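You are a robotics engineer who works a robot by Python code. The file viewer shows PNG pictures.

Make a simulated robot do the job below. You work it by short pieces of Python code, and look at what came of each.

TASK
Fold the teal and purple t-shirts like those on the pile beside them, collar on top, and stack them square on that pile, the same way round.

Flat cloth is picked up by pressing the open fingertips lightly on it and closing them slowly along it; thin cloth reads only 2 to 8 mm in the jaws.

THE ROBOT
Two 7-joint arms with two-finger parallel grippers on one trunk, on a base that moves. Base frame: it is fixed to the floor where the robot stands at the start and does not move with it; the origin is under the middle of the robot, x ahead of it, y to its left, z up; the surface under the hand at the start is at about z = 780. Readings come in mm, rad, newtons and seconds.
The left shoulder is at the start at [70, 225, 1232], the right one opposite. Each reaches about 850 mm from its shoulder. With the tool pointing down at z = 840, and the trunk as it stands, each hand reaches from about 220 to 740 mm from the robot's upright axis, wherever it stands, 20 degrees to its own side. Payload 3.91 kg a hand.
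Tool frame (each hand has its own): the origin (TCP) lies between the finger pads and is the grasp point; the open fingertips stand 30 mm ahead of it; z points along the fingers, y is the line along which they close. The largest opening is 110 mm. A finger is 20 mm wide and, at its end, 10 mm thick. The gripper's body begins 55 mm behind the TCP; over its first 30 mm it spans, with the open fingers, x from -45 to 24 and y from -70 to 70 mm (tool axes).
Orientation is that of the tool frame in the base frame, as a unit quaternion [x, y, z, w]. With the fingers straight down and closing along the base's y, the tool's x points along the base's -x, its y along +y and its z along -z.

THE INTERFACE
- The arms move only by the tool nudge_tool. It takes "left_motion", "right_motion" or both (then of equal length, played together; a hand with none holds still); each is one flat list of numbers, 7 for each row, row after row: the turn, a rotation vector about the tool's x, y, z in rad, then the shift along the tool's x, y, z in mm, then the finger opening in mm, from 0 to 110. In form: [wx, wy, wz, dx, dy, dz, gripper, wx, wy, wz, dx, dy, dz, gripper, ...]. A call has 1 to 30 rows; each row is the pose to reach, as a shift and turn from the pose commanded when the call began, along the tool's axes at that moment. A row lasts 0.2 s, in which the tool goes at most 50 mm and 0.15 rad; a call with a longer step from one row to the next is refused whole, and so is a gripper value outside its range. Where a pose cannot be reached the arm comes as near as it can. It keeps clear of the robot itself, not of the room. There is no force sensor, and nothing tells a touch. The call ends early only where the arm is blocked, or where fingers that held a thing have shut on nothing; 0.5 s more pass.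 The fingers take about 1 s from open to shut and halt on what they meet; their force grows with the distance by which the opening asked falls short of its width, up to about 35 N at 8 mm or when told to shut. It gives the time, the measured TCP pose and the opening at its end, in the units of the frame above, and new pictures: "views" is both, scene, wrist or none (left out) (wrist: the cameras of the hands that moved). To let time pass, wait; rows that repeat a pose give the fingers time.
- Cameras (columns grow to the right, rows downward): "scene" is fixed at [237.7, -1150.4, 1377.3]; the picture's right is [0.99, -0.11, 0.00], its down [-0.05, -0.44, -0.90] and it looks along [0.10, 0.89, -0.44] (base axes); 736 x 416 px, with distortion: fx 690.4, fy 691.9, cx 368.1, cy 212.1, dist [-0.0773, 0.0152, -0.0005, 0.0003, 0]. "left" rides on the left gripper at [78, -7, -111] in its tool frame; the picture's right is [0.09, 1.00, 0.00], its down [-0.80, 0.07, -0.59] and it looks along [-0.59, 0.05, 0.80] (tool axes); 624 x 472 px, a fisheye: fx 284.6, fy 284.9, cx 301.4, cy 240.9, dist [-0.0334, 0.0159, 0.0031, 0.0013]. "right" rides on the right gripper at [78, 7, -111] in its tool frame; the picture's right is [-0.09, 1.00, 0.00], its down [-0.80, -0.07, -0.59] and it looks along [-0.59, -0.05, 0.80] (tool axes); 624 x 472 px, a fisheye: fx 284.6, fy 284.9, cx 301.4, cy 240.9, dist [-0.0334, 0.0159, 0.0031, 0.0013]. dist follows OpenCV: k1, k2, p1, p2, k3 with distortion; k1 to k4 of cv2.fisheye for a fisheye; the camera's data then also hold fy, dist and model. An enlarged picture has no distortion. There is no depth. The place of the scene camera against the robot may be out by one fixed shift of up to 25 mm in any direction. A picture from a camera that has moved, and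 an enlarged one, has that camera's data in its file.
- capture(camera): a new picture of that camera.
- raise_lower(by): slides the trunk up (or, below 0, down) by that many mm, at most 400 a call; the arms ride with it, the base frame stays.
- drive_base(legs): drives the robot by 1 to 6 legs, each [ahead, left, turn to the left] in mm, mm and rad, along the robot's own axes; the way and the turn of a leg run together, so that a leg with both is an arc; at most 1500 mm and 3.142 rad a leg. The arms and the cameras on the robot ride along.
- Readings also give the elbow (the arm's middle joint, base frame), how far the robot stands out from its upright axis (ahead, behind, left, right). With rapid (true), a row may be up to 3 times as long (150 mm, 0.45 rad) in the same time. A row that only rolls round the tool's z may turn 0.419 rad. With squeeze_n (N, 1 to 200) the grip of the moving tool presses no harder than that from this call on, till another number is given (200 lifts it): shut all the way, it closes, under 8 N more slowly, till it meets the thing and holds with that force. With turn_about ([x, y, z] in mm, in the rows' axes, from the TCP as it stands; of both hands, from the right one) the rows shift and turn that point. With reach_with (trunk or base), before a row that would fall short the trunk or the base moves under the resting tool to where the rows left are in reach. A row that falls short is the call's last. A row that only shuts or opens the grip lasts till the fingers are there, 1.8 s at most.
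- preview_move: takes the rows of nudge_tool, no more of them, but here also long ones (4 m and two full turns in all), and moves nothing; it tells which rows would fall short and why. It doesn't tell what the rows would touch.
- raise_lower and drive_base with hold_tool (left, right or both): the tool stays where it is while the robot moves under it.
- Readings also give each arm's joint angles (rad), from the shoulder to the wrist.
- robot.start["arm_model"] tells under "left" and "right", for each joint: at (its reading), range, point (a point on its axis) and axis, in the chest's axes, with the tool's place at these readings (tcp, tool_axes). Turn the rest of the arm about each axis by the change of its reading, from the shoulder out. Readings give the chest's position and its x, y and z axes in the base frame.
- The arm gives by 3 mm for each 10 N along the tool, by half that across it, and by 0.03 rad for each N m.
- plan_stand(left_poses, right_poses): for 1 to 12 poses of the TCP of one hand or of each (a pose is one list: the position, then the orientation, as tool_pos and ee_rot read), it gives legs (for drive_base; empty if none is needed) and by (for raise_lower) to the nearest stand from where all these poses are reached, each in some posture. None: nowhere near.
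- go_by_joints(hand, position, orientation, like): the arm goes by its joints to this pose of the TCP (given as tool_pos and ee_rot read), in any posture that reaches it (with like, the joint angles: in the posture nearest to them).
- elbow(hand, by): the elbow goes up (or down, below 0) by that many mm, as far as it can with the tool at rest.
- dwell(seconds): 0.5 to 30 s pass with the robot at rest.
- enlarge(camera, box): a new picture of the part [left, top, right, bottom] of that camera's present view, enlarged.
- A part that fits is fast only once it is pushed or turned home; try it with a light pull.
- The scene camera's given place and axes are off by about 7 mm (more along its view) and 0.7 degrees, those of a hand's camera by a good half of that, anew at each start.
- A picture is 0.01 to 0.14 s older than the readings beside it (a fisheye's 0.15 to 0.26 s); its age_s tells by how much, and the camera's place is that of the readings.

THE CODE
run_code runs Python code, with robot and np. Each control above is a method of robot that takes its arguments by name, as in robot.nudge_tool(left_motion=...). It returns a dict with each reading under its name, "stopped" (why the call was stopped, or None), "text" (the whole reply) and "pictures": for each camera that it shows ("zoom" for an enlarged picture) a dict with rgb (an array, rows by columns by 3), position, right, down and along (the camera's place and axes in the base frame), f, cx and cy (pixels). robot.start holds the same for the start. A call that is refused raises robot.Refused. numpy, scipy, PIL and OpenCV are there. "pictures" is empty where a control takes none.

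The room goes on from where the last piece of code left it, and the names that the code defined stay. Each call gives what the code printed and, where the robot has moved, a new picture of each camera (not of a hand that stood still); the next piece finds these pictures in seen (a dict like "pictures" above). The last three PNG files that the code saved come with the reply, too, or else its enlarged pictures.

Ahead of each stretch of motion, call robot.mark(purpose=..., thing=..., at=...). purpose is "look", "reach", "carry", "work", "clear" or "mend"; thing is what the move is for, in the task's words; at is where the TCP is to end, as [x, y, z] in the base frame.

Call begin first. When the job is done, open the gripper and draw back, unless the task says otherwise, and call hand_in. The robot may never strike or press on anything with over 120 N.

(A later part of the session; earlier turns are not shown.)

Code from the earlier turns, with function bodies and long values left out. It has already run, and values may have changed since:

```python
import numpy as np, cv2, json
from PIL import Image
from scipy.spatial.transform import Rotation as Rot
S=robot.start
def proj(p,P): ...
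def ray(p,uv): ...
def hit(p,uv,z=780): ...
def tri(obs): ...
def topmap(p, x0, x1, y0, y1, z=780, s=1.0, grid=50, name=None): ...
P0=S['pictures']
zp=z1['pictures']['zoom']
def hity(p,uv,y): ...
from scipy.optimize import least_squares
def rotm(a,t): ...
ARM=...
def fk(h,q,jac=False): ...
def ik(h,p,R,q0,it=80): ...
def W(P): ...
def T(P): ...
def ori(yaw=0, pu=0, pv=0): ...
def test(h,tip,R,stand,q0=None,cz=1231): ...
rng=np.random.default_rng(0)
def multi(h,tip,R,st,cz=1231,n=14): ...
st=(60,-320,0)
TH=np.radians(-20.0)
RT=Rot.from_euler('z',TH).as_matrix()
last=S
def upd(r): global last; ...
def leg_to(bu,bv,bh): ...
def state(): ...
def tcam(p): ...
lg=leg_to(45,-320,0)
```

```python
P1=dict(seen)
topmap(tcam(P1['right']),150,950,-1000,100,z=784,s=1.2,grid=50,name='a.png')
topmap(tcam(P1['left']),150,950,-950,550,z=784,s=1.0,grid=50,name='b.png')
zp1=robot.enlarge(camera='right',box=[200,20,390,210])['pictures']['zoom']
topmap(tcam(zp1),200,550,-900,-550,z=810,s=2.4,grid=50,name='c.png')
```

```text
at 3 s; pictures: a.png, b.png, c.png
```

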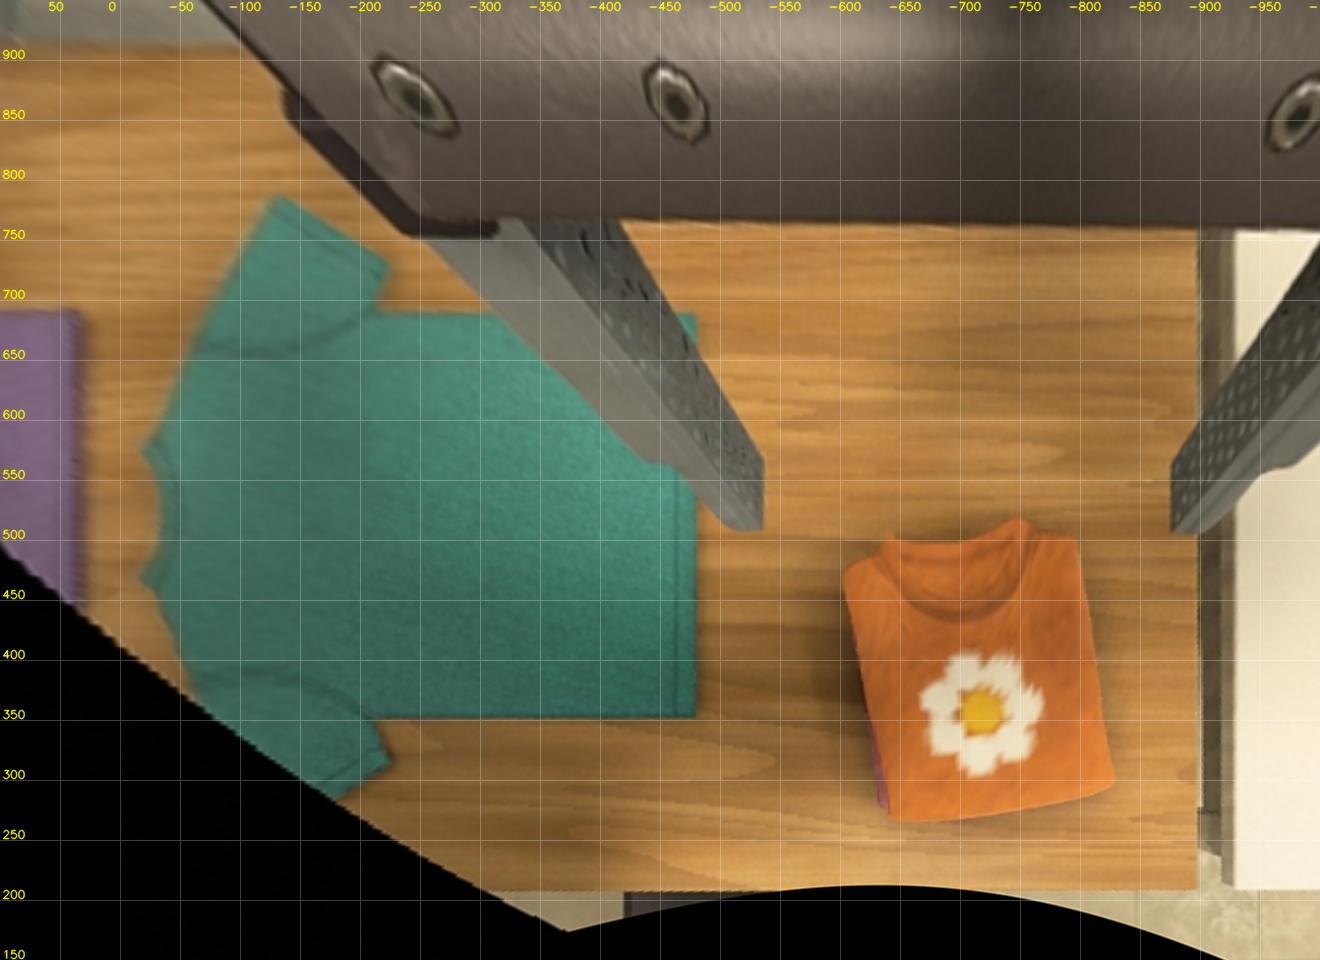

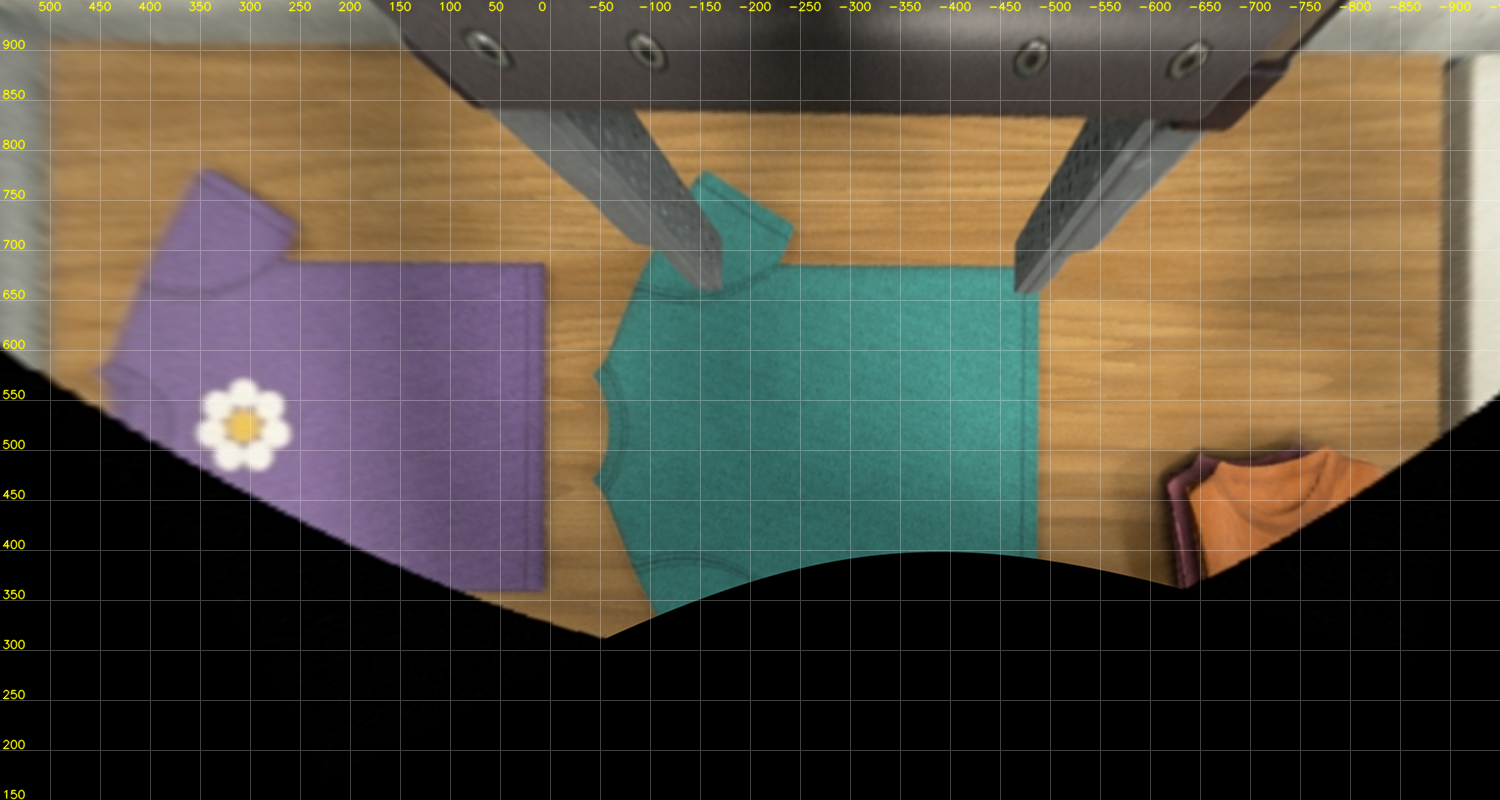

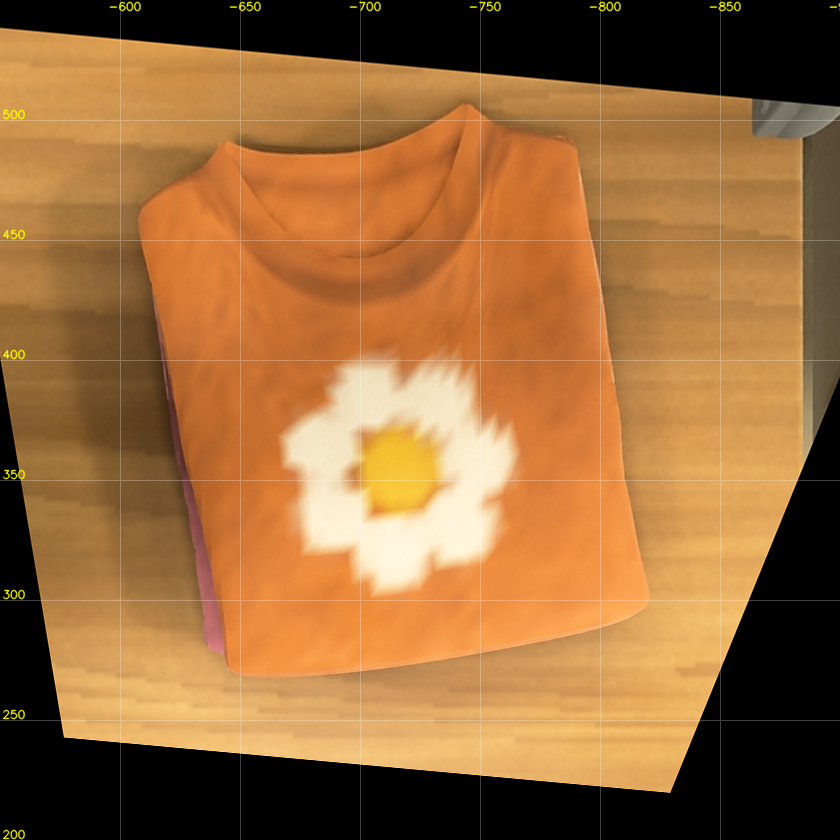

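```python
def toolpose(r,h): return np.array(r[h+'_tool_pos']),Rot.from_quat(r[h+'_ee_rot']).as_matrix()
tiles=[];FZ={}
for h,boxes in (('left',([170,160,230,220],[375,175,435,235])),('right',([180,185,240,245],[390,170,450,230]))):
    p0,R0=toolpose(last,h)
    for i,b in enumerate(boxes):
        p=robot.enlarge(camera=h,box=b)['pictures']['zoom']; FZ[h,i]=p; im=p['rgb'].copy()
        sg=-1 if i==0 else 1
        for x in (-10,10):
            for y in (55,65):
                uv=proj(p,p0+R0@np.array([x,sg*y,30.])); cv2.circle(im,tuple(int(round(a)) for a in uv),3,(255,0,0),-1)
        tiles.append(im)
Image.fromarray(np.vstack([np.hstack(tiles[:2]),np.hstack(tiles[2:])])).save('f.png')
```

```text
at 3 s; pictures: f.png
```

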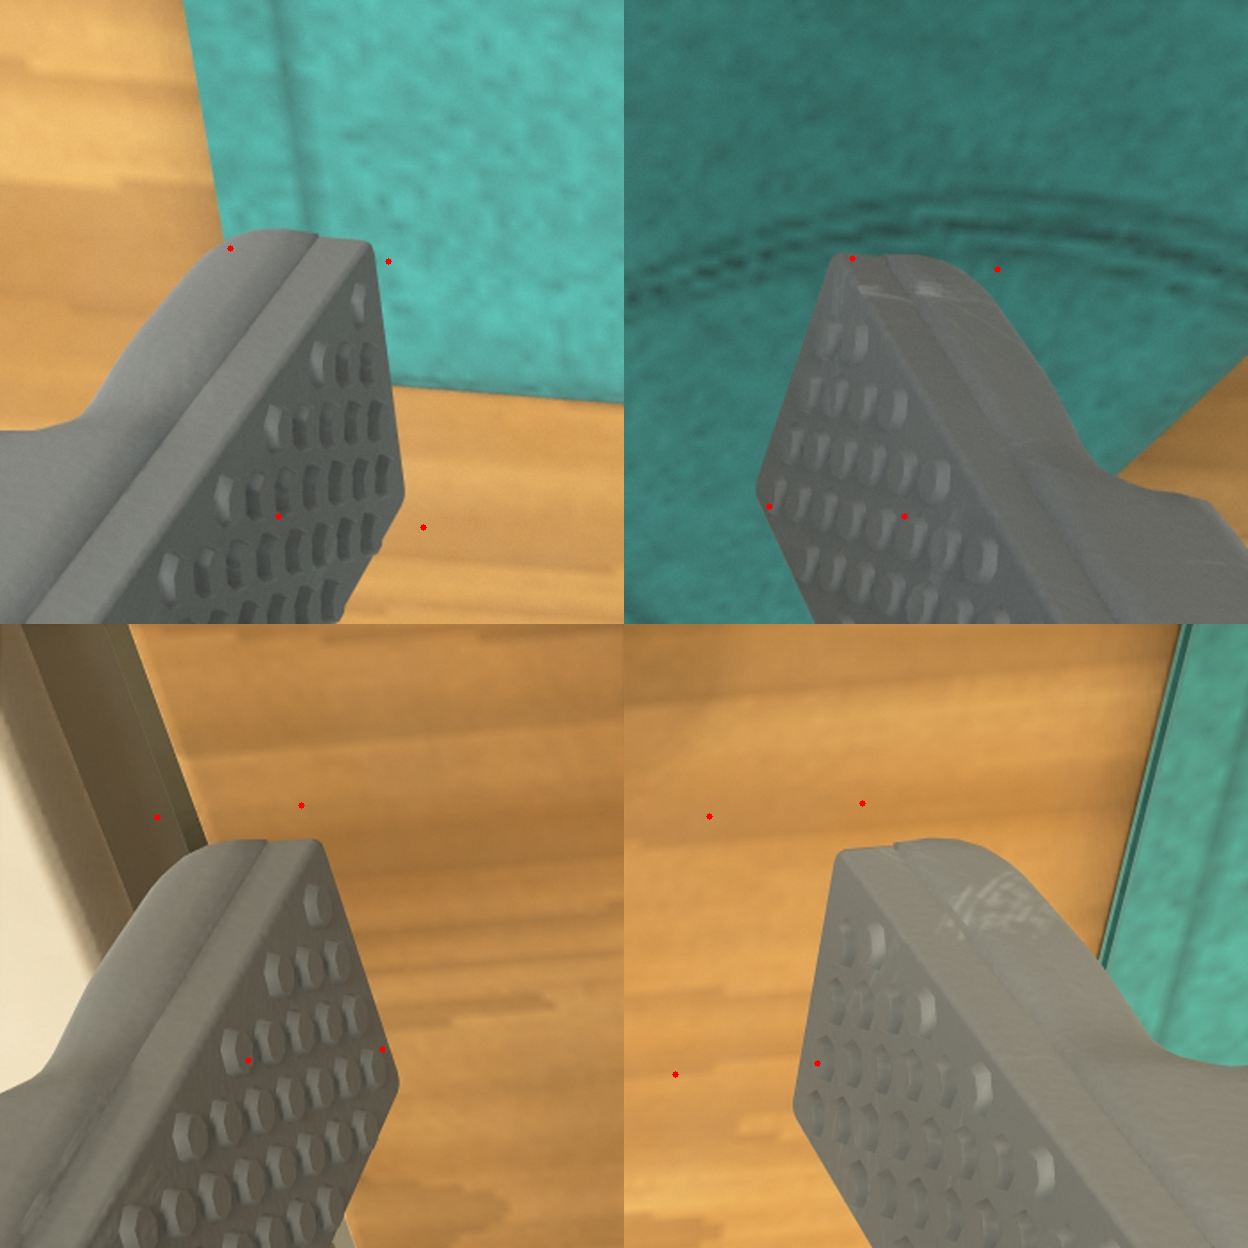

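```python
views={'S':('scene',P0['scene'],S),'L0':('left',P0['left'],S),'R0':('right',P0['right'],S),'L1':('left',P1['left'],last),'R1':('right',P1['right'],last)}
feat={'t_tipN':(255,-143),'t_cufN':(312,-232),'t_pitN':(350,-218),'t_hemN':(350,-486),'t_hemF':(685,-486),'t_pitF':(686,-222),'t_cufF':(726,-235),'t_tipF':(783,-143),'t_colN':(467,-32),'t_colF':(576,-32),
'p_hemN':(356,15),'p_hemF':(688,15),'flower':(523,322),'p_tipN':(262,360),'p_pitN':(357,280),'p_colN':(470,462),'p_cufF':(726,265),'p_tipF':(786,360)}
rows=[]
for vn,(cn,p,r) in views.items():
    tl=[]
    for fn,(u,v) in feat.items():
        im=topmap(tcam(p),u-35,u+35,v-35,v+35,z=784,s=2,grid=0)[:140,:140].copy()
        cv2.putText(im,vn+' '+fn,(2,12),0,0.42,(255,255,0),1); cv2.drawMarker(im,(70,70),(255,255,255),0,6,1); tl.append(im)
    rows.append(np.hstack(tl))
A=np.vstack(rows)
Image.fromarray(A[:,:1400]).save('a.png');Image.fromarray(A[:,1400:]).save('b.png')
```

```text
at 3 s; pictures: a.png, b.png
```

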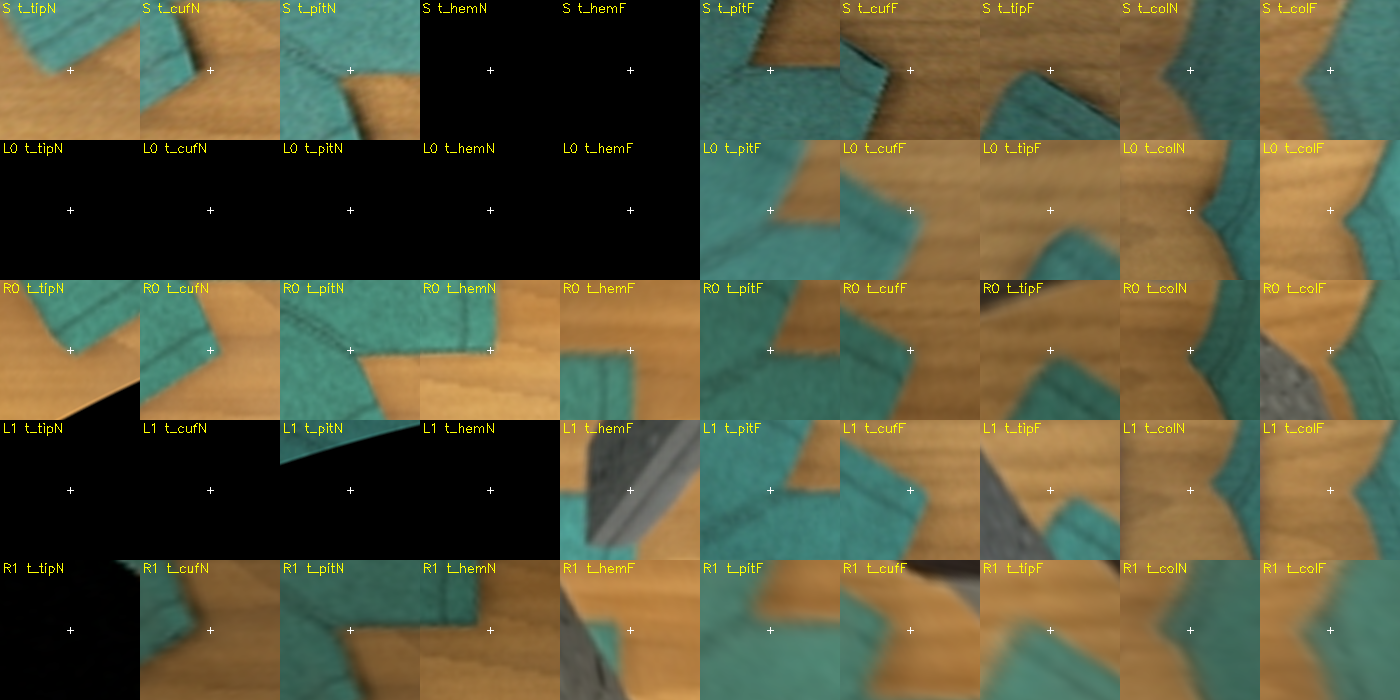

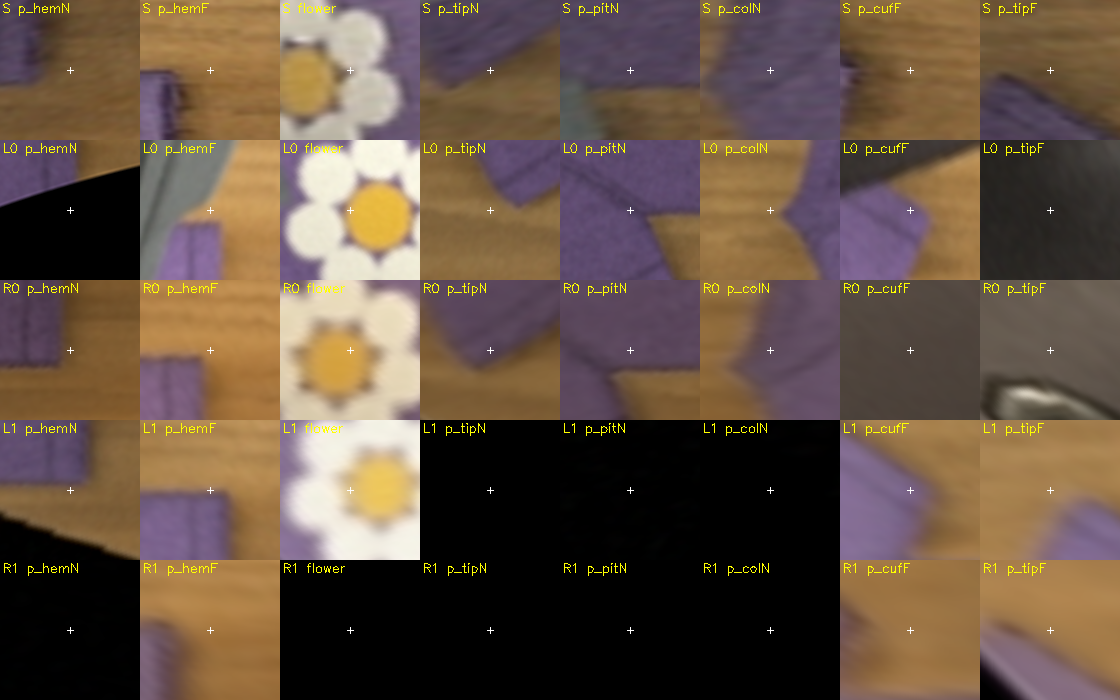

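```python
pk={'S':[(50,76),(196,75),(343,76),(749,67),(889,69),(1029,70),(1160,76),(1300,79),(1438,84),(1572,71),(1703,82),(2400,72)],
'L0':[(773,222),(926,219),(1072,227),(1199,215),(1343,218),(1621,224),(1778,217),(1918,207),(2047,215),(2183,213),(2331,216)],
'R0':[(73,355),(220,352),(359,356),(496,352),(633,353),(775,353),(915,357),(1054,357),(1190,360),(1333,357),(1461,367),(1604,357),(1737,363),(1876,371),(2012,372),(2128,368)],
'L1':[(784,491),(929,494),(1074,495),(1210,483),(1352,492),(1489,484),(1629,492),(1780,487),(2341,492),(2474,496)],
'R1':[(196,625),(335,628),(478,625),(617,622),(751,620),(891,622),(1027,618),(1157,628),(1297,632),(1578,620)]}
fn=list(feat); OBS=[]
for vn,l in pk.items():
    for x,y in l:
        i=x//140; u,v=feat[fn[i]]; P=np.array([u+35-(y%140)/2,v+35-(x%140)/2,784])
        p=views[vn][1]; d=W(P)-p['position']; OBS.append((vn,i,d/np.linalg.norm(d)))
FO={'left':[(0,(10,-55),(373,240)),(0,(-10,-55),(407,497)),(1,(10,55),(212,251)),(1,(-10,55),(130,493))],
    'right':[(0,(10,-55),(322,213)),(0,(-10,-55),(401,462)),(1,(10,55),(214,224)),(1,(-10,55),(167,484))]}
RL1=last
def axes(p): return np.array([p['right'],p['down'],p['along']]).T
def corr(p,c):
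    A=axes(p); q=dict(p); B=A@Rot.from_rotvec(c[3:]).as_matrix()
    q['position']=np.array(p['position'])+A@c[:3]; q['right'],q['down'],q['along']=B.T; return q
def res(x):
    C={'left':x[0:6],'right':x[6:12],'scene':x[12:18]}; z=x[18]; b=x[19:22]; X=x[22:].reshape(-1,2); r=[]
    for vn,i,d in OBS:
        cn,p,_=views[vn]; q=corr(p,C[cn]); dd=axes(q)@(axes(p).T@d); P=W([X[i,0],X[i,1],z])
        if vn in('L1','R1'):
            c=W([45,-320,0]); P=c+Rot.from_euler('z',b[2]).apply(P-c)+[b[0],b[1],0]
        e=P-q['position']; e/=np.linalg.norm(e); r+=list(np.cross(e,dd)/(0.001 if vn=='S' else 0.0018))
    for h in FO:
        p0,R0=toolpose(RL1,h)
        for i,(a,bb),uv in FO[h]:
            q=corr(FZ[h,i],C[h]); e=p0+R0@np.array([a,bb,30.])-q['position']; e/=np.linalg.norm(e); r+=list(np.cross(e,ray(q,uv)[0])/0.003)
    r+=list(x[0:3]/2.5)+list(x[3:6]/0.005)+list(x[6:9]/2.5)+list(x[9:12]/0.005)+list(x[12:15]/14)+list(x[15:18]/0.008)+[b[0]/1.5,b[1]/1.5,b[2]/0.002]
    return np.array(r)
x0=np.r_[np.zeros(18),784,0,0,0,np.array(list(feat.values())).ravel()]
sol=least_squares(res,x0,x_scale='jac',loss='soft_l1');x=sol.x
cov=np.linalg.inv(sol.jac.T@sol.jac)
print('rms',np.sqrt(np.mean(res(x)**2)),'z',x[18],np.sqrt(cov[18,18]),'base',x[19:22])
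CAL={'left':x[0:6],'right':x[6:12],'scene':x[12:18]}
for k,c in CAL.items(): print(k,c[:3],np.degrees(c[3:]))
FP=dict(zip(fn,x[22:].reshape(-1,2)))
for k,v in FP.items(): print(k,v.round(1))
def cc(p,cn): return tcam(corr(p,CAL[cn]))
```

```text
rms 0.6030014869468591 z 779.5795896898126 1.1765692870525053 base [1.47 0.92 0.  ]
left [ 0.64  2.06 -0.  ] [ 0.33  0.16 -0.31]
right [-3.47 -3.72  9.22] [-0.13 -0.33 -0.15]
scene [ 4.55 13.88  6.06] [-0.08 -0.22  0.2 ]
t_tipN [ 259.3 -151.2]
t_cufN [ 316.6 -242.2]
t_pitN [ 352.2 -228.3]
t_hemN [ 353.7 -491.4]
t_hemF [ 685.6 -491.1]
t_pitF [ 686.1 -229.1]
t_cufF [ 724.6 -243.3]
t_tipF [ 780.  -153.1]
t_colN [466.5 -39.5]
t_colF [573.7 -40.3]
p_hemN [353.5   9.3]
p_hemF [685.6   8.9]
flower [519.2 311.2]
p_tipN [259.5 348.3]
p_pitN [352.2 273.1]
p_colN [466.1 459.8]
p_cufF [724.1 257.2]
p_tipF [780.  352.3]
at 3 s; pictures: none, as the robot has not moved
```

```python
def uvof(p,P): return proj(tcam(p),np.array([P],float))[0]
for a,b,c in [((315,524),(491,-645),(488,-668)),((192,510),(507,-744),(501,-777))]:
    print(tri([(cc(zp,'right'),a),(cc(zp1,'right'),uvof(zp1,[*b,810])),(cc(P1['left'],'left'),uvof(P1['left'],[*c,784]))]))
print('flower',tri([(cc(zp,'right'),(63,225)),(cc(zp1,'right'),uvof(zp1,[353,-716,810]))]))
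print('fold corner',tri([(cc(zp,'right'),(96,22)),(cc(zp1,'right'),uvof(zp1,[275,-644,810]))]))
topmap(cc(zp1,'right'),200,550,-900,-550,z=810,s=2.4,grid=25,name='c.png')
zl=robot.enlarge(camera='left',box=[20,0,130,110])
```

```text
(array([ 489.64, -651.58,  805.62]), [np.float64(0.9350330040779509), np.float64(1.5267424926150512), np.float64(1.2938389222066033)])
(array([ 503.61, -748.5 ,  808.52]), [np.float64(2.0530695742014835), np.float64(1.9791909199004523), np.float64(1.9520099130787134)])
flower (array([ 353.77, -721.39,  812.78]), [np.float64(0.40803102366390454), np.float64(0.4080310236637292)])
fold corner (array([ 276.36, -651.45,  813.66]), [np.float64(2.542646829298254), np.float64(2.5426468292982505)])
at 3 s; pictures: c.png
```

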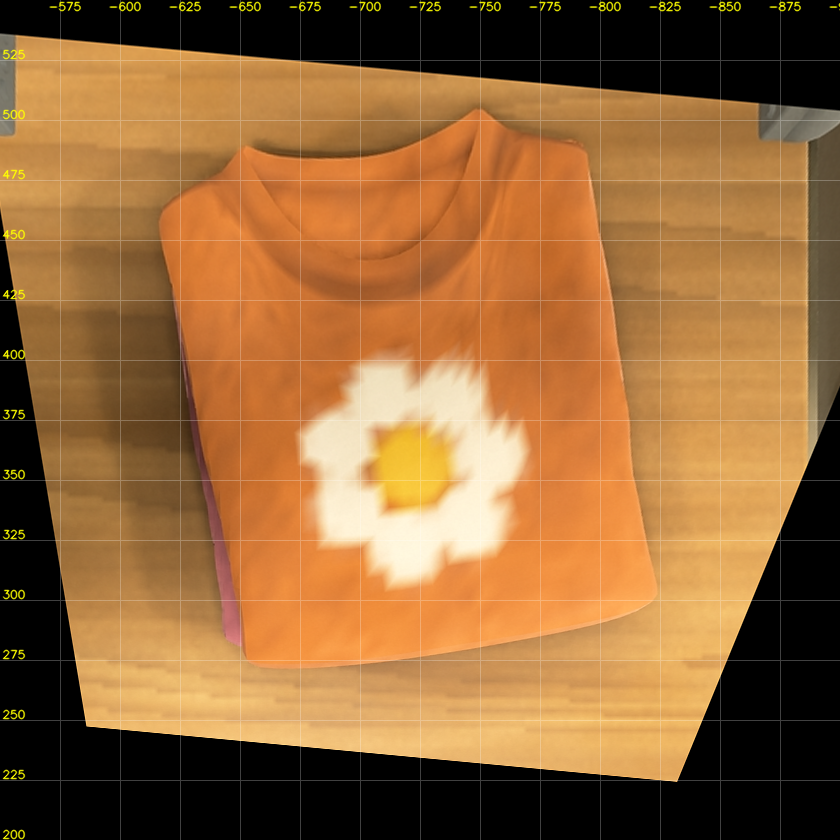

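```python
from scipy.spatial.transform import Slerp
from scipy.interpolate import PchipInterpolator
CMD={}
def sync(hs=('left','right')):
    for h in hs:
        p,R=toolpose(last,h); CMD[h]=dict(p=p,R=R,g=CMD.get(h,{}).get('g',110.))
sync()
def tip(h,meas=False):
    p,R=toolpose(last,h) if meas else (CMD[h]['p'],CMD[h]['R'])
    return T(p+30*R[:,2])
def rows_of(h,path):
    p0,R0=CMD[h]['p'],CMD[h]['R'];out=[];prev=np.zeros(3)
    for t,R,g in path:
        Rb=RT@R; p=W(t)-30*Rb[:,2]; rv=Rot.from_matrix(R0.T@Rb).as_rotvec(); n=np.linalg.norm(rv)
        if n>1e-6:
            alt=rv*(1-2*np.pi/n)
            if np.linalg.norm(alt-prev)<np.linalg.norm(rv-prev): rv=alt
        prev=rv; out+=list(rv)+list(R0.T@(p-p0))+[float(np.clip(g,0,110))]
    return [float(a) for a in out]
KEY={'left':None,'right':None}   # last key: u,v,z,yaw,pu,pv,grip
def curve(keys,n,ts=None,ease=True):
    K=np.array(keys,float); ts=np.linspace(0,1,len(K)) if ts is None else np.array(ts,float)
    f=PchipInterpolator(ts,K) if len(K)>2 else (lambda s:K[0]+np.outer(s,K[1]-K[0]))
    s=np.arange(1,n+1)/n
    if ease: s=0.45*s+0.55*(3*s**2-2*s**3)
    return f(s)
def topath(Kk): return [(k[:3],ori(k[3],k[4],k[5]),k[6]) for k in Kk]
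def steps(h,Kk):
    r=np.array(rows_of(h,topath(Kk))).reshape(-1,7); r=np.vstack([np.zeros(7),r])
    Rr=Rot.from_rotvec(r[:,:3]); return np.linalg.norm(np.diff(r[:,3:6],axis=0),axis=1).max().round(1),(Rr[:-1].inv()*Rr[1:]).magnitude().max().round(3)
def prev(L=None,R=None):
    kw={}
    for h,Kk in (('left',L),('right',R)):
        if Kk is not None: kw[h+'_motion']=rows_of(h,topath(Kk)); print(h,'max step',steps(h,Kk),len(Kk))
    r=robot.preview_move(**kw); print(r['text'][:900]); return r
def go(L=None,R=None,show=True,**kw):
    for h,Kk in (('left',L),('right',R)):
        if Kk is not None: kw[h+'_motion']=rows_of(h,topath(Kk))
    r=upd(robot.nudge_tool(**kw))
    for h,Kk in (('left',L),('right',R)):
        if Kk is not None:
            t,Rr,g=topath(Kk)[-1]; Rb=RT@Rr; CMD[h]=dict(p=W(t)-30*Rb[:,2],R=Rb,g=g); KEY[h]=np.array(Kk[-1],float)
    if show:
        state()
        for h in ('left','right'): print(' err',h,(tip(h,True)-tip(h)).round(1),np.degrees(Rot.from_matrix(toolpose(last,h)[1]@CMD[h]['R'].T).as_rotvec()).round(1))
        extra=[l for l in r['text'].split('\n') if not l.startswith(('time','left_','right_','trunk tr','robot x','stands','chest'))]
        if extra: print(extra)
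    return r
KEY['left']=np.r_[tip('left'),0,0,0,110];KEY['right']=np.r_[tip('right'),0,0,0,110]
Lk=curve([KEY['left'],[330,-180,870,-75,0,0,55],[294.5,-160,800,-90,0,0,45]],16,[0,.7,1])
Rk=curve([KEY['right'],[381,-505,880,75,0,0,50],[380.5,-478,800,90,0,0,40]],16,[0,.7,1])
r=prev(Lk,Rk);print(r.keys())
```

```text
left max step (np.float64(34.9), np.float64(0.148)) 16
right max step (np.float64(29.4), np.float64(0.148)) 16
right hand would fall short: row 14, 15, 16 (row 14: joint 1, 2 at its end (1 is at the shoulder); short by 15.0 mm and 0.035 rad; another posture of the arm reaches the last pose; with reach_with the robot looks for a place from which the rows are in reach)
dict_keys(['stopped', 'text', 'right hand would fall short', 'pictures'])
at 3 s; pictures: scene
```

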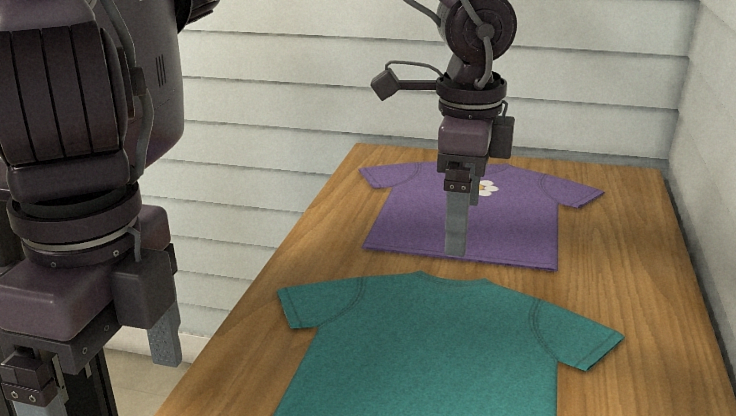

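```python
def stand():
    x,y,h=last['robot x, y, heading']; t=T([x,y,0]); return (t[0],t[1],np.degrees(h-TH))
def margin(h,q): A=ARM[h]; return np.minimum(q-A['rng'][:,0],A['rng'][:,1]-q).min()
r=multi('right',(380.5,-478,830),ori(90),stand(),n=40)
good=[(q,el) for er,q,el in r if er<1]; good.sort(key=lambda a:a[1][2])
for q,el in good: print(q,el.round(),round(margin('right',q),2))
for mid in ([381,-707,860,45,0,0,60],[450,-620,900,50,0,0,60],[470,-520,950,60,0,0,60]):
    Rk=curve([KEY['right'],mid,[380.5,-478,800,90,0,0,40]],18,[0,.5,1]); prev(None,Rk)
```

```text
[-0.3   0.06 -0.23  2.24 -0.01 -1.94 -1.33] [  -2. -238. -292.] 0.07
[-0.3   0.04 -0.21  2.24 -0.06 -1.94 -1.31] [  -4. -231. -292.] 0.07
[-0.26  0.17 -0.32  2.24  0.22 -1.94 -1.42] [   8. -268. -291.] 0.06
[-0.21  0.29 -0.43  2.23  0.47 -1.96 -1.53] [  25. -300. -287.] 0.05
[-0.31 -0.22 -0.01  2.22 -0.57 -1.97 -1.1 ] [  -4. -157. -284.] 0.04
[-0.31 -0.22 -0.01  2.22 -0.58 -1.97 -1.1 ] [  -4. -157. -284.] 0.04
[ 1.26  0.84 -1.64  2.14 -1.43 -0.33  1.28] [ 270. -433.  -65.] 0.04
[ 1.27  0.84 -1.65  2.14 -1.42 -0.33  1.28] [ 270. -433.  -64.] 0.04
[ 1.28  0.84 -1.66  2.15 -1.42 -0.33  1.28] [ 271. -433.  -62.] 0.05
[ 1.29  0.84 -1.68  2.15 -1.4  -0.32  1.29] [ 272. -433.  -59.] 0.06
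[ 1.32  0.84 -1.71  2.15 -1.39 -0.31  1.29] [ 274. -432.  -53.] 0.08
[ 1.34  0.84 -1.73  2.15 -1.38 -0.31  1.29] [ 275. -432.  -51.] 0.09
[ 1.68  0.74 -2.12  2.18 -1.12 -0.19  1.37] [ 298. -413.   17.] 0.33
[ 1.92  0.59 -2.41  2.2  -0.88 -0.11  1.45] [ 313. -377.   75.] 0.16
right max step (np.float64(34.9), np.float64(0.111)) 18
right hand would fall short: row 17, 18 (row 17: joint 1, 2 at its end (1 is at the shoulder); short by 23.0 mm and 0.052 rad; another posture of the arm reaches the last pose; with reach_with the robot looks for a place from which the rows are in reach)
right max step (np.float64(24.0), np.float64(0.114)) 18
right hand would fall short: row 16, 17, 18 (row 16: joint 1, 2 at its end (1 is at the shoulder); short by 11.0 mm and 0.035 rad; another posture of the arm reaches the last pose; with reach_with the robot looks for a place from which the rows are in reach)
right max step (np.float64(30.8), np.float64(0.135)) 18
right hand would fall short: row 15, 16, 17, 18 (row 15: joint 1, 2 at its end (1 is at the shoulder); short by 12.0 mm and 0.017 rad; another posture of the arm reaches the last pose; with reach_with the robot looks for a place from which the rows are in reach)
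at 3 s; pictures: scene
```

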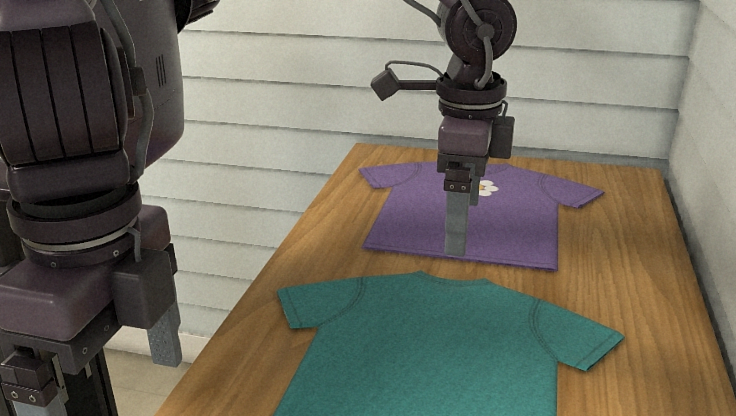

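```python
q1,er,_=test('right',(380.5,-485,900),ori(90),stand(),[1.65,0.75,-2.05,2.18,-1.15,-0.2,1.37]);print(q1,er)
q0=np.array(last['right_joint angles'])
for s in np.linspace(0,1,9):
    p,R,pts=fk('right',q0+(q1-q0)*s); print((p+30*R[:,2]+[49,-319,1231]).round(),R[:,2],(pts[3]+[49,-319,1231]).round())
```

```text
[ 1.8   0.84 -1.98  2.3  -1.29 -0.03  1.42] 0.12142639468849811
[ 378. -702. 1053.] [ 0.01 -0.   -1.  ] [ 101. -787. 1406.]
[ 374. -693. 1020.] [ 0.04  0.13 -0.99] [  84. -814. 1355.]
[ 376. -660.  988.] [ 0.06  0.25 -0.97] [  87. -833. 1302.]
[ 382. -611.  961.] [ 0.04  0.35 -0.94] [ 110. -841. 1256.]
[ 385. -556.  943.] [ 0.    0.4  -0.92] [ 149. -840. 1222.]
[ 383. -507.  931.] [-0.04  0.4  -0.92] [ 197. -830. 1207.]
[ 377. -474.  920.] [-0.08  0.32 -0.94] [ 247. -811. 1211.]
[ 374. -465.  908.] [-0.07  0.19 -0.98] [ 292. -785. 1235.]
[ 381. -484.  900.] [ 0.  0. -1.] [ 325. -752. 1274.]
at 3 s; pictures: none, as the robot has not moved
```

```python
def mark(purpose,thing,P): robot.mark(purpose=purpose,thing=thing,at=[float(a) for a in W([P[0],P[1],P[2]+30])])
def gj(h,k,like):
    Rb=RT@ori(*k[3:6]); p=W(k[:3])-30*Rb[:,2]
    upd(robot.go_by_joints(hand=h,position=p.tolist(),orientation=Rot.from_matrix(Rb).as_quat().tolist(),like=[float(a) for a in like]))
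    CMD[h]=dict(p=p,R=Rb,g=CMD[h]['g']); KEY[h]=np.r_[k[:6],CMD[h]['g']]
    print('gj err',(tip(h,True)-tip(h)).round(1))
mark('reach','teal t-shirt',(380.5,-478,800))
gj('right',[380.5,-485,900,90,0,0],q1); state()
Lk=curve([KEY['left'],[330,-180,870,-75,0,0,55],[294.5,-160,800,-90,0,0,45]],17,[0,.7,1])
Rk=curve([KEY['right'],[380.5,-478,800,90,0,0,40]],17)
r=prev(Lk,Rk)
if not any('short' in k for k in r): go(Lk,Rk)
```

```text
gj err [-0.3  0.3  0. ]
t 7.8 stand [  46. -319.] -0.2 chest z 1231.2
left tip [ 558.2 -325.7 1019.4] z [ 0.  0. -1.] x [-1.  0. -0.] grip 110.0 q [ 1.99  0.1  -1.9   1.38 -1.38  0.46  2.82] elbow [ 392.  -83. 1349.]
right tip [ 380.2 -484.7  900. ] z [-0.  0. -1.] x [-0. -1. -0.] grip 110.0 q [ 1.9   0.8  -2.07  2.32 -1.22 -0.01  1.46] elbow [ 327. -749. 1293.]
left max step (np.float64(32.9), np.float64(0.139)) 17
right max step (np.float64(7.5), np.float64(0.0)) 17
every row is in reach
t 12.5 stand [  46. -319.] -0.2 chest z 1232.0
left tip [ 294.5 -158.5  800.2] z [ 0.  0. -1.] x [-0.  1.  0.] grip 44.0 q [ 1.54  0.76 -2.19  2.36 -1.1  -0.47  1.5 ] elbow [ 345.  100. 1213.]
right tip [ 380.1 -478.   799.9] z [ 0. -0. -1.] x [ 0. -1.  0.] grip 39.0 q [ 1.65  0.7  -2.2   2.13 -1.04 -0.25  1.35] elbow [ 355. -725. 1239.]
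 err left [0.  1.5 0.2] [ 0.  -0.3  0.2]
 err right [-0.4  0.  -0.1] [-0.1 -0.1  0. ]
["left joints allow a turn about the tool's z of: [4.538, -1.571]", "right joints allow a turn about the tool's z of: [1.745, -4.363]"]
at 13 s; pictures: scene, right, left
```

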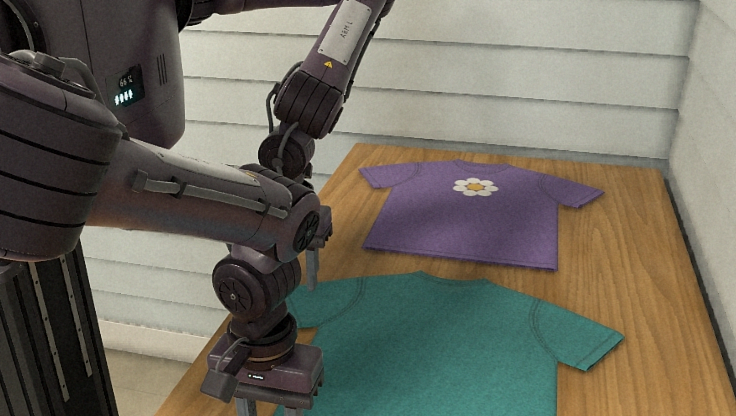

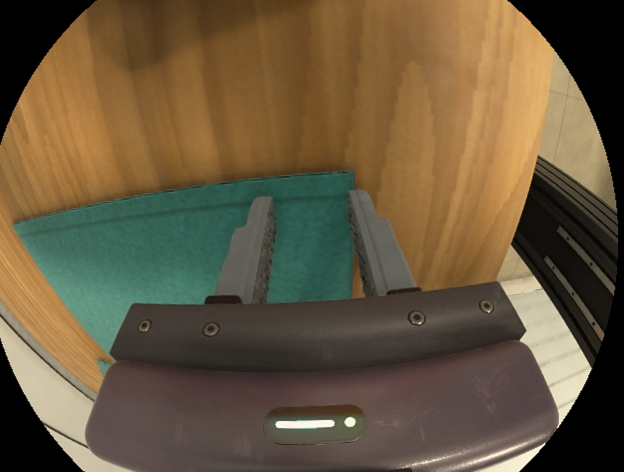

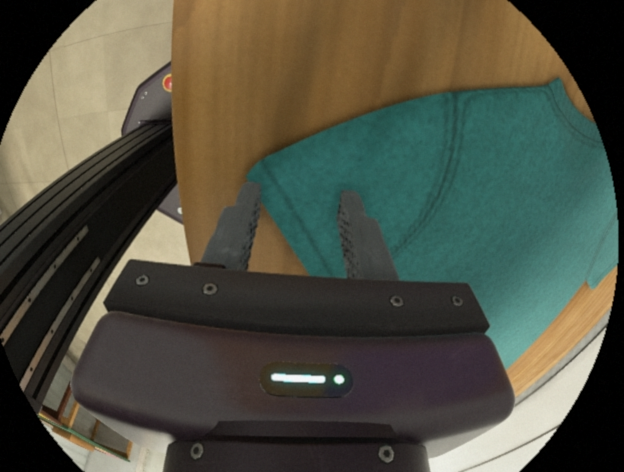

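```python
P2=dict(seen);RL2=last
def foot(im,h,x1,y1,s,col=(255,0,0)):
    p,R=toolpose(last,h); g=last[h+'_gripper_width']
    for sg in(-1,1):
        c=[T(p+R@np.array([a,sg*(g/2+b),30.])) for a,b in((-10,0),(10,0),(10,8),(-10,8))]
        cv2.polylines(im,[np.array([[(y1-q[1])*s,(x1-q[0])*s] for q in c]).round().astype(np.int32)],True,col,1,cv2.LINE_AA)
def closeup(h,z=780,half=90,s=3.5,p=None,c=None):
    c=tip(h,True) if c is None else c; p=robot.capture(camera=h)['pictures'][h] if p is None else p
    u1,v1=round(c[0]+half),round(c[1]+half)
    im=topmap(cc(p,h),u1-2*half,u1,v1-2*half,v1,z=z,s=s,grid=20); foot(im,h,u1,v1,s); return im
def save(name,*ims):
    H=max(i.shape[0] for i in ims); Image.fromarray(np.hstack([np.pad(i,((0,H-i.shape[0]),(0,0),(0,0))) for i in ims])).save(name)
save('a.png',closeup('left',p=P2['left']),closeup('right',p=P2['right']))
za=robot.enlarge(camera='right',box=[240,140,390,260])['pictures']['zoom'];zb=robot.enlarge(camera='left',box=[220,130,380,260])['pictures']['zoom']
save('b.png',zb['rgb'],za['rgb'])
```

```text
at 13 s; pictures: a.png, b.png
```

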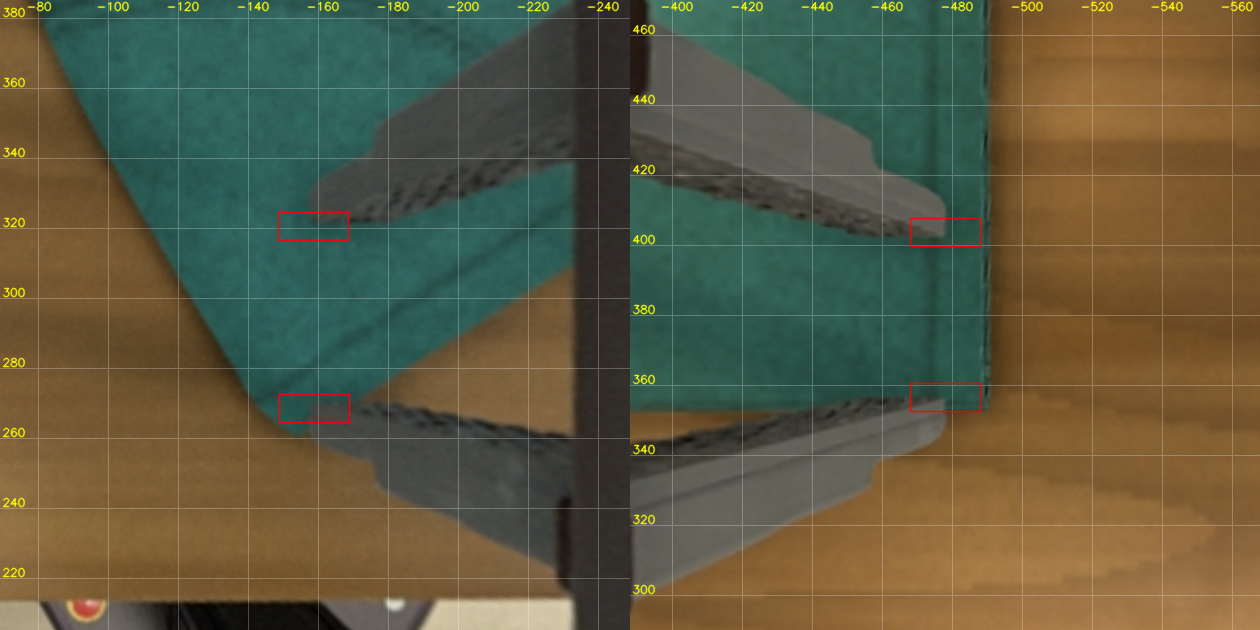

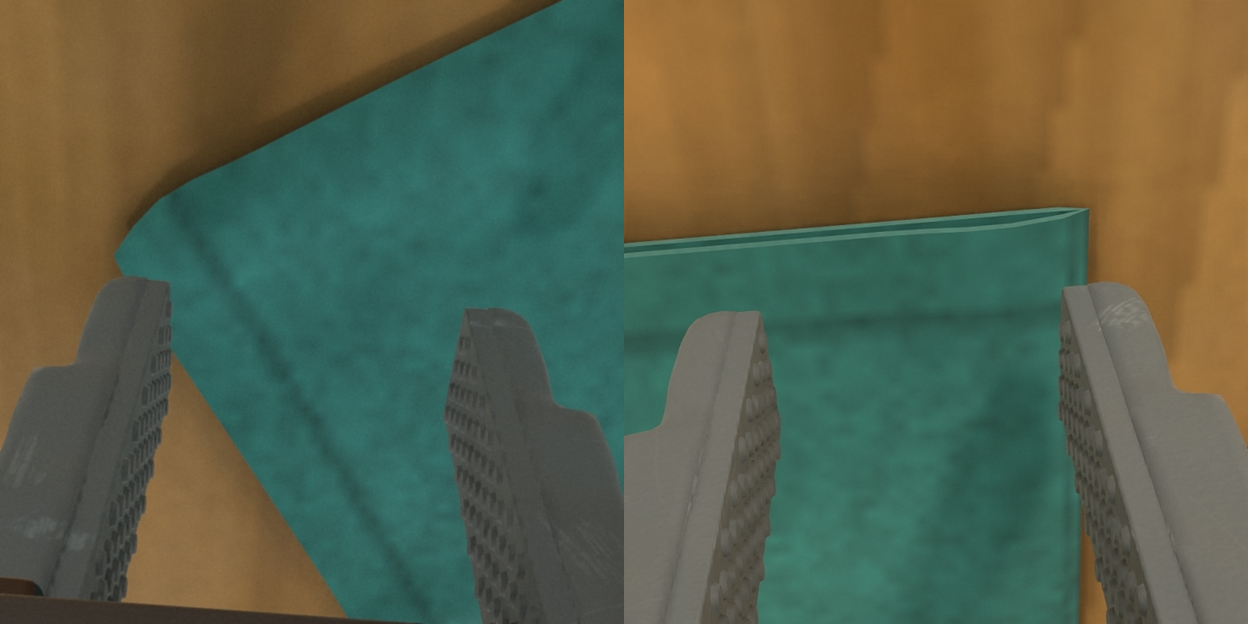

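```python
Lk=curve([KEY['left'],[296.5,-159,777.5,-90,0,0,45]],5);Rk=curve([KEY['right'],[381,-477,777.5,90,0,0,40]],5)
go(Lk,Rk)
```

```text
t 13.7 stand [  46. -319.] -0.2 chest z 1231.7
left tip [ 295.5 -158.3  782.4] z [ 0. -0. -1.] x [-0.  1. -0.] grip 44.0 q [ 1.44  0.78 -2.15  2.31 -1.09 -0.51  1.43] elbow [ 338.  104. 1193.]
right tip [ 380.7 -477.3  782. ] z [ 0.01 -0.   -1.  ] x [ 0. -1.  0.] grip 39.0 q [ 1.6   0.68 -2.21  2.09 -1.01 -0.28  1.33] elbow [ 359. -721. 1227.]
 err left [-1.   0.7  4.9] [-0.1 -0.2  0. ]
 err right [-0.3 -0.3  4.5] [-0.2 -0.3  0. ]
["left joints allow a turn about the tool's z of: [4.538, -1.571]", "right joints allow a turn about the tool's z of: [1.745, -4.363]"]
at 14 s; pictures: scene, right, left
```

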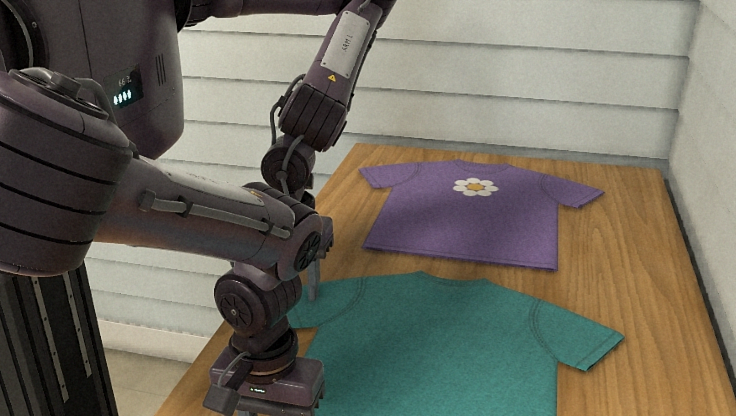

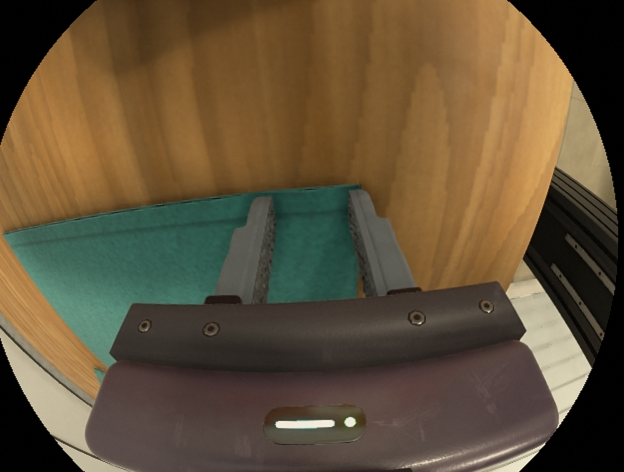

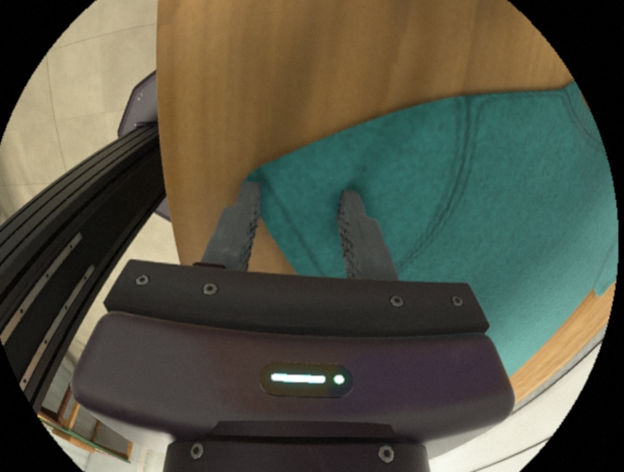

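```python
def pinch(h,d,z,n=7,gend=5,frac=1.0):
    k=KEY[h].copy(); g0=k[6]; gs=list(np.linspace(g0,0,n+1)[1:])+[0,0]; out=[]
    lag=[g0]+gs[:-1]
    for g,gl in zip(gs,lag):
        q=k.copy(); q[:2]+=np.array(d)*frac*(g0-max(gl,gend))/2; q[2]=z; q[6]=g; out.append(q)
    return np.array(out)
mark('work','teal t-shirt',(398,-477,780))
go(pinch('left',(1,0),779.5),pinch('right',(1,0),779.5))
def zooms(name='b.png',box=[220,110,400,290]):
    Z={h:robot.enlarge(camera=h,box=box)['pictures']['zoom'] for h in('left','right')}
    save(name,Z['left']['rgb'],Z['right']['rgb']); return Z
Z=zooms()
```

```text
t 16.3 stand [  46. -319.] -0.2 chest z 1231.1
left tip [ 314.6 -158.2  782.6] z [-0.   -0.01 -1.  ] x [-0.    1.   -0.01] grip 3.2 q [ 1.46  0.79 -2.13  2.26 -1.09 -0.45  1.39] elbow [ 337.  106. 1196.]
right tip [ 397.2 -476.6  782.4] z [ 0.  0. -1.] x [ 0. -1.  0.] grip 6.0 q [ 1.61  0.67 -2.19  2.04 -1.01 -0.24  1.29] elbow [ 360. -718. 1228.]
 err left [-1.9  0.8  3.1] [-0.3  0.2  0.2]
 err right [-1.3  0.4  2.9] [0.  0.  0.2]
["left joints allow a turn about the tool's z of: [4.538, -1.571]", "right joints allow a turn about the tool's z of: [1.745, -4.363]"]
at 16 s; pictures: scene, right, left, b.png
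```

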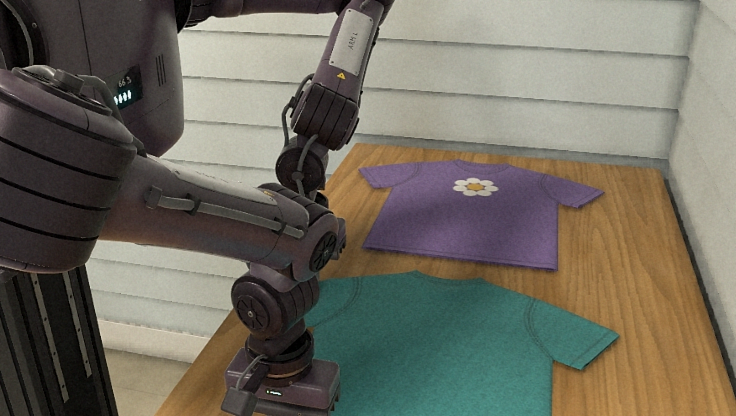

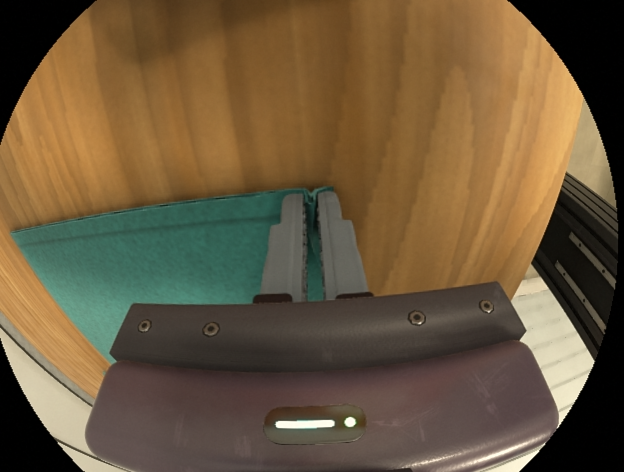

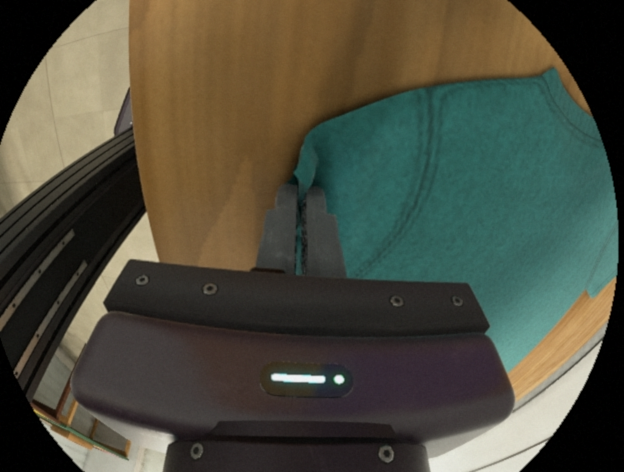

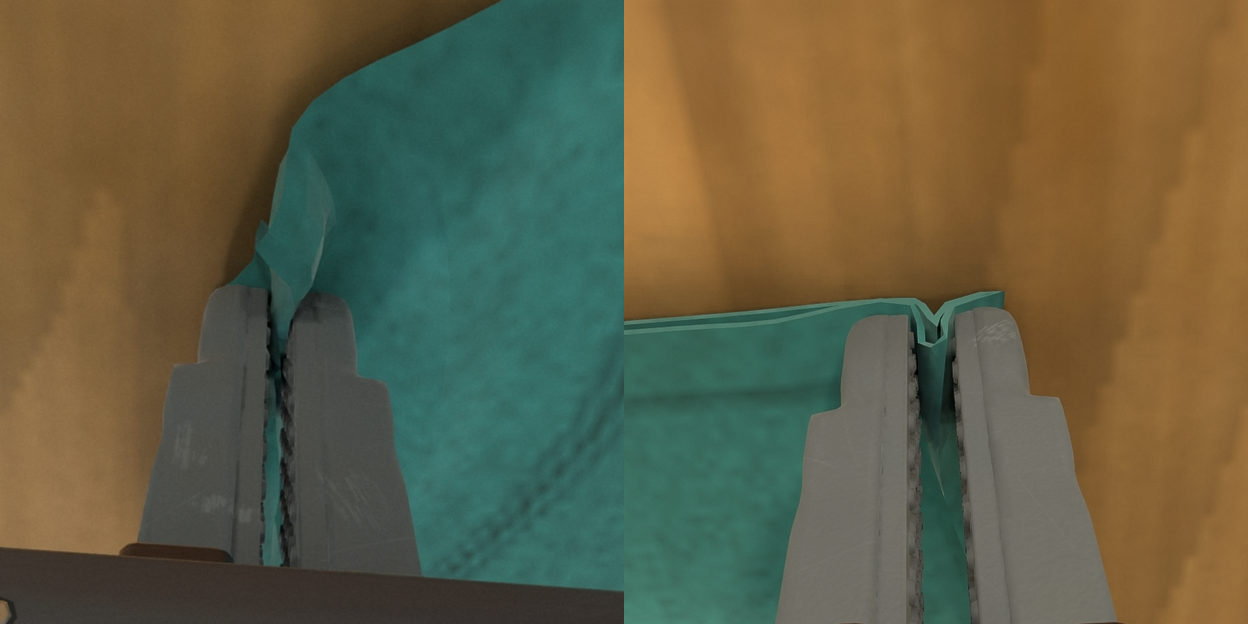

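```python
def smap(u0,u1,v0,v1,z=782,s=1.6,grid=50,box=None):
    p=robot.capture(camera='scene')['pictures']['scene'] if box is None else robot.enlarge(camera='scene',box=box)['pictures']['zoom']
    return topmap(cc(p,'scene'),u0,u1,v0,v1,z=z,s=s,grid=grid)
def hmap(h,u0,u1,v0,v1,z=782,s=1.6,grid=50,box=None):
    p=robot.capture(camera=h)['pictures'][h] if box is None else robot.enlarge(camera=h,box=box)['pictures']['zoom']
    return topmap(cc(p,h),u0,u1,v0,v1,z=z,s=s,grid=grid)
save('a.png',smap(240,820,-350,20,z=780,grid=20),hmap('right',240,820,-560,-300,z=782,grid=20),hmap('left',240,820,-260,20,z=782,grid=20))
```

```text
at 16 s; pictures: a.png
```

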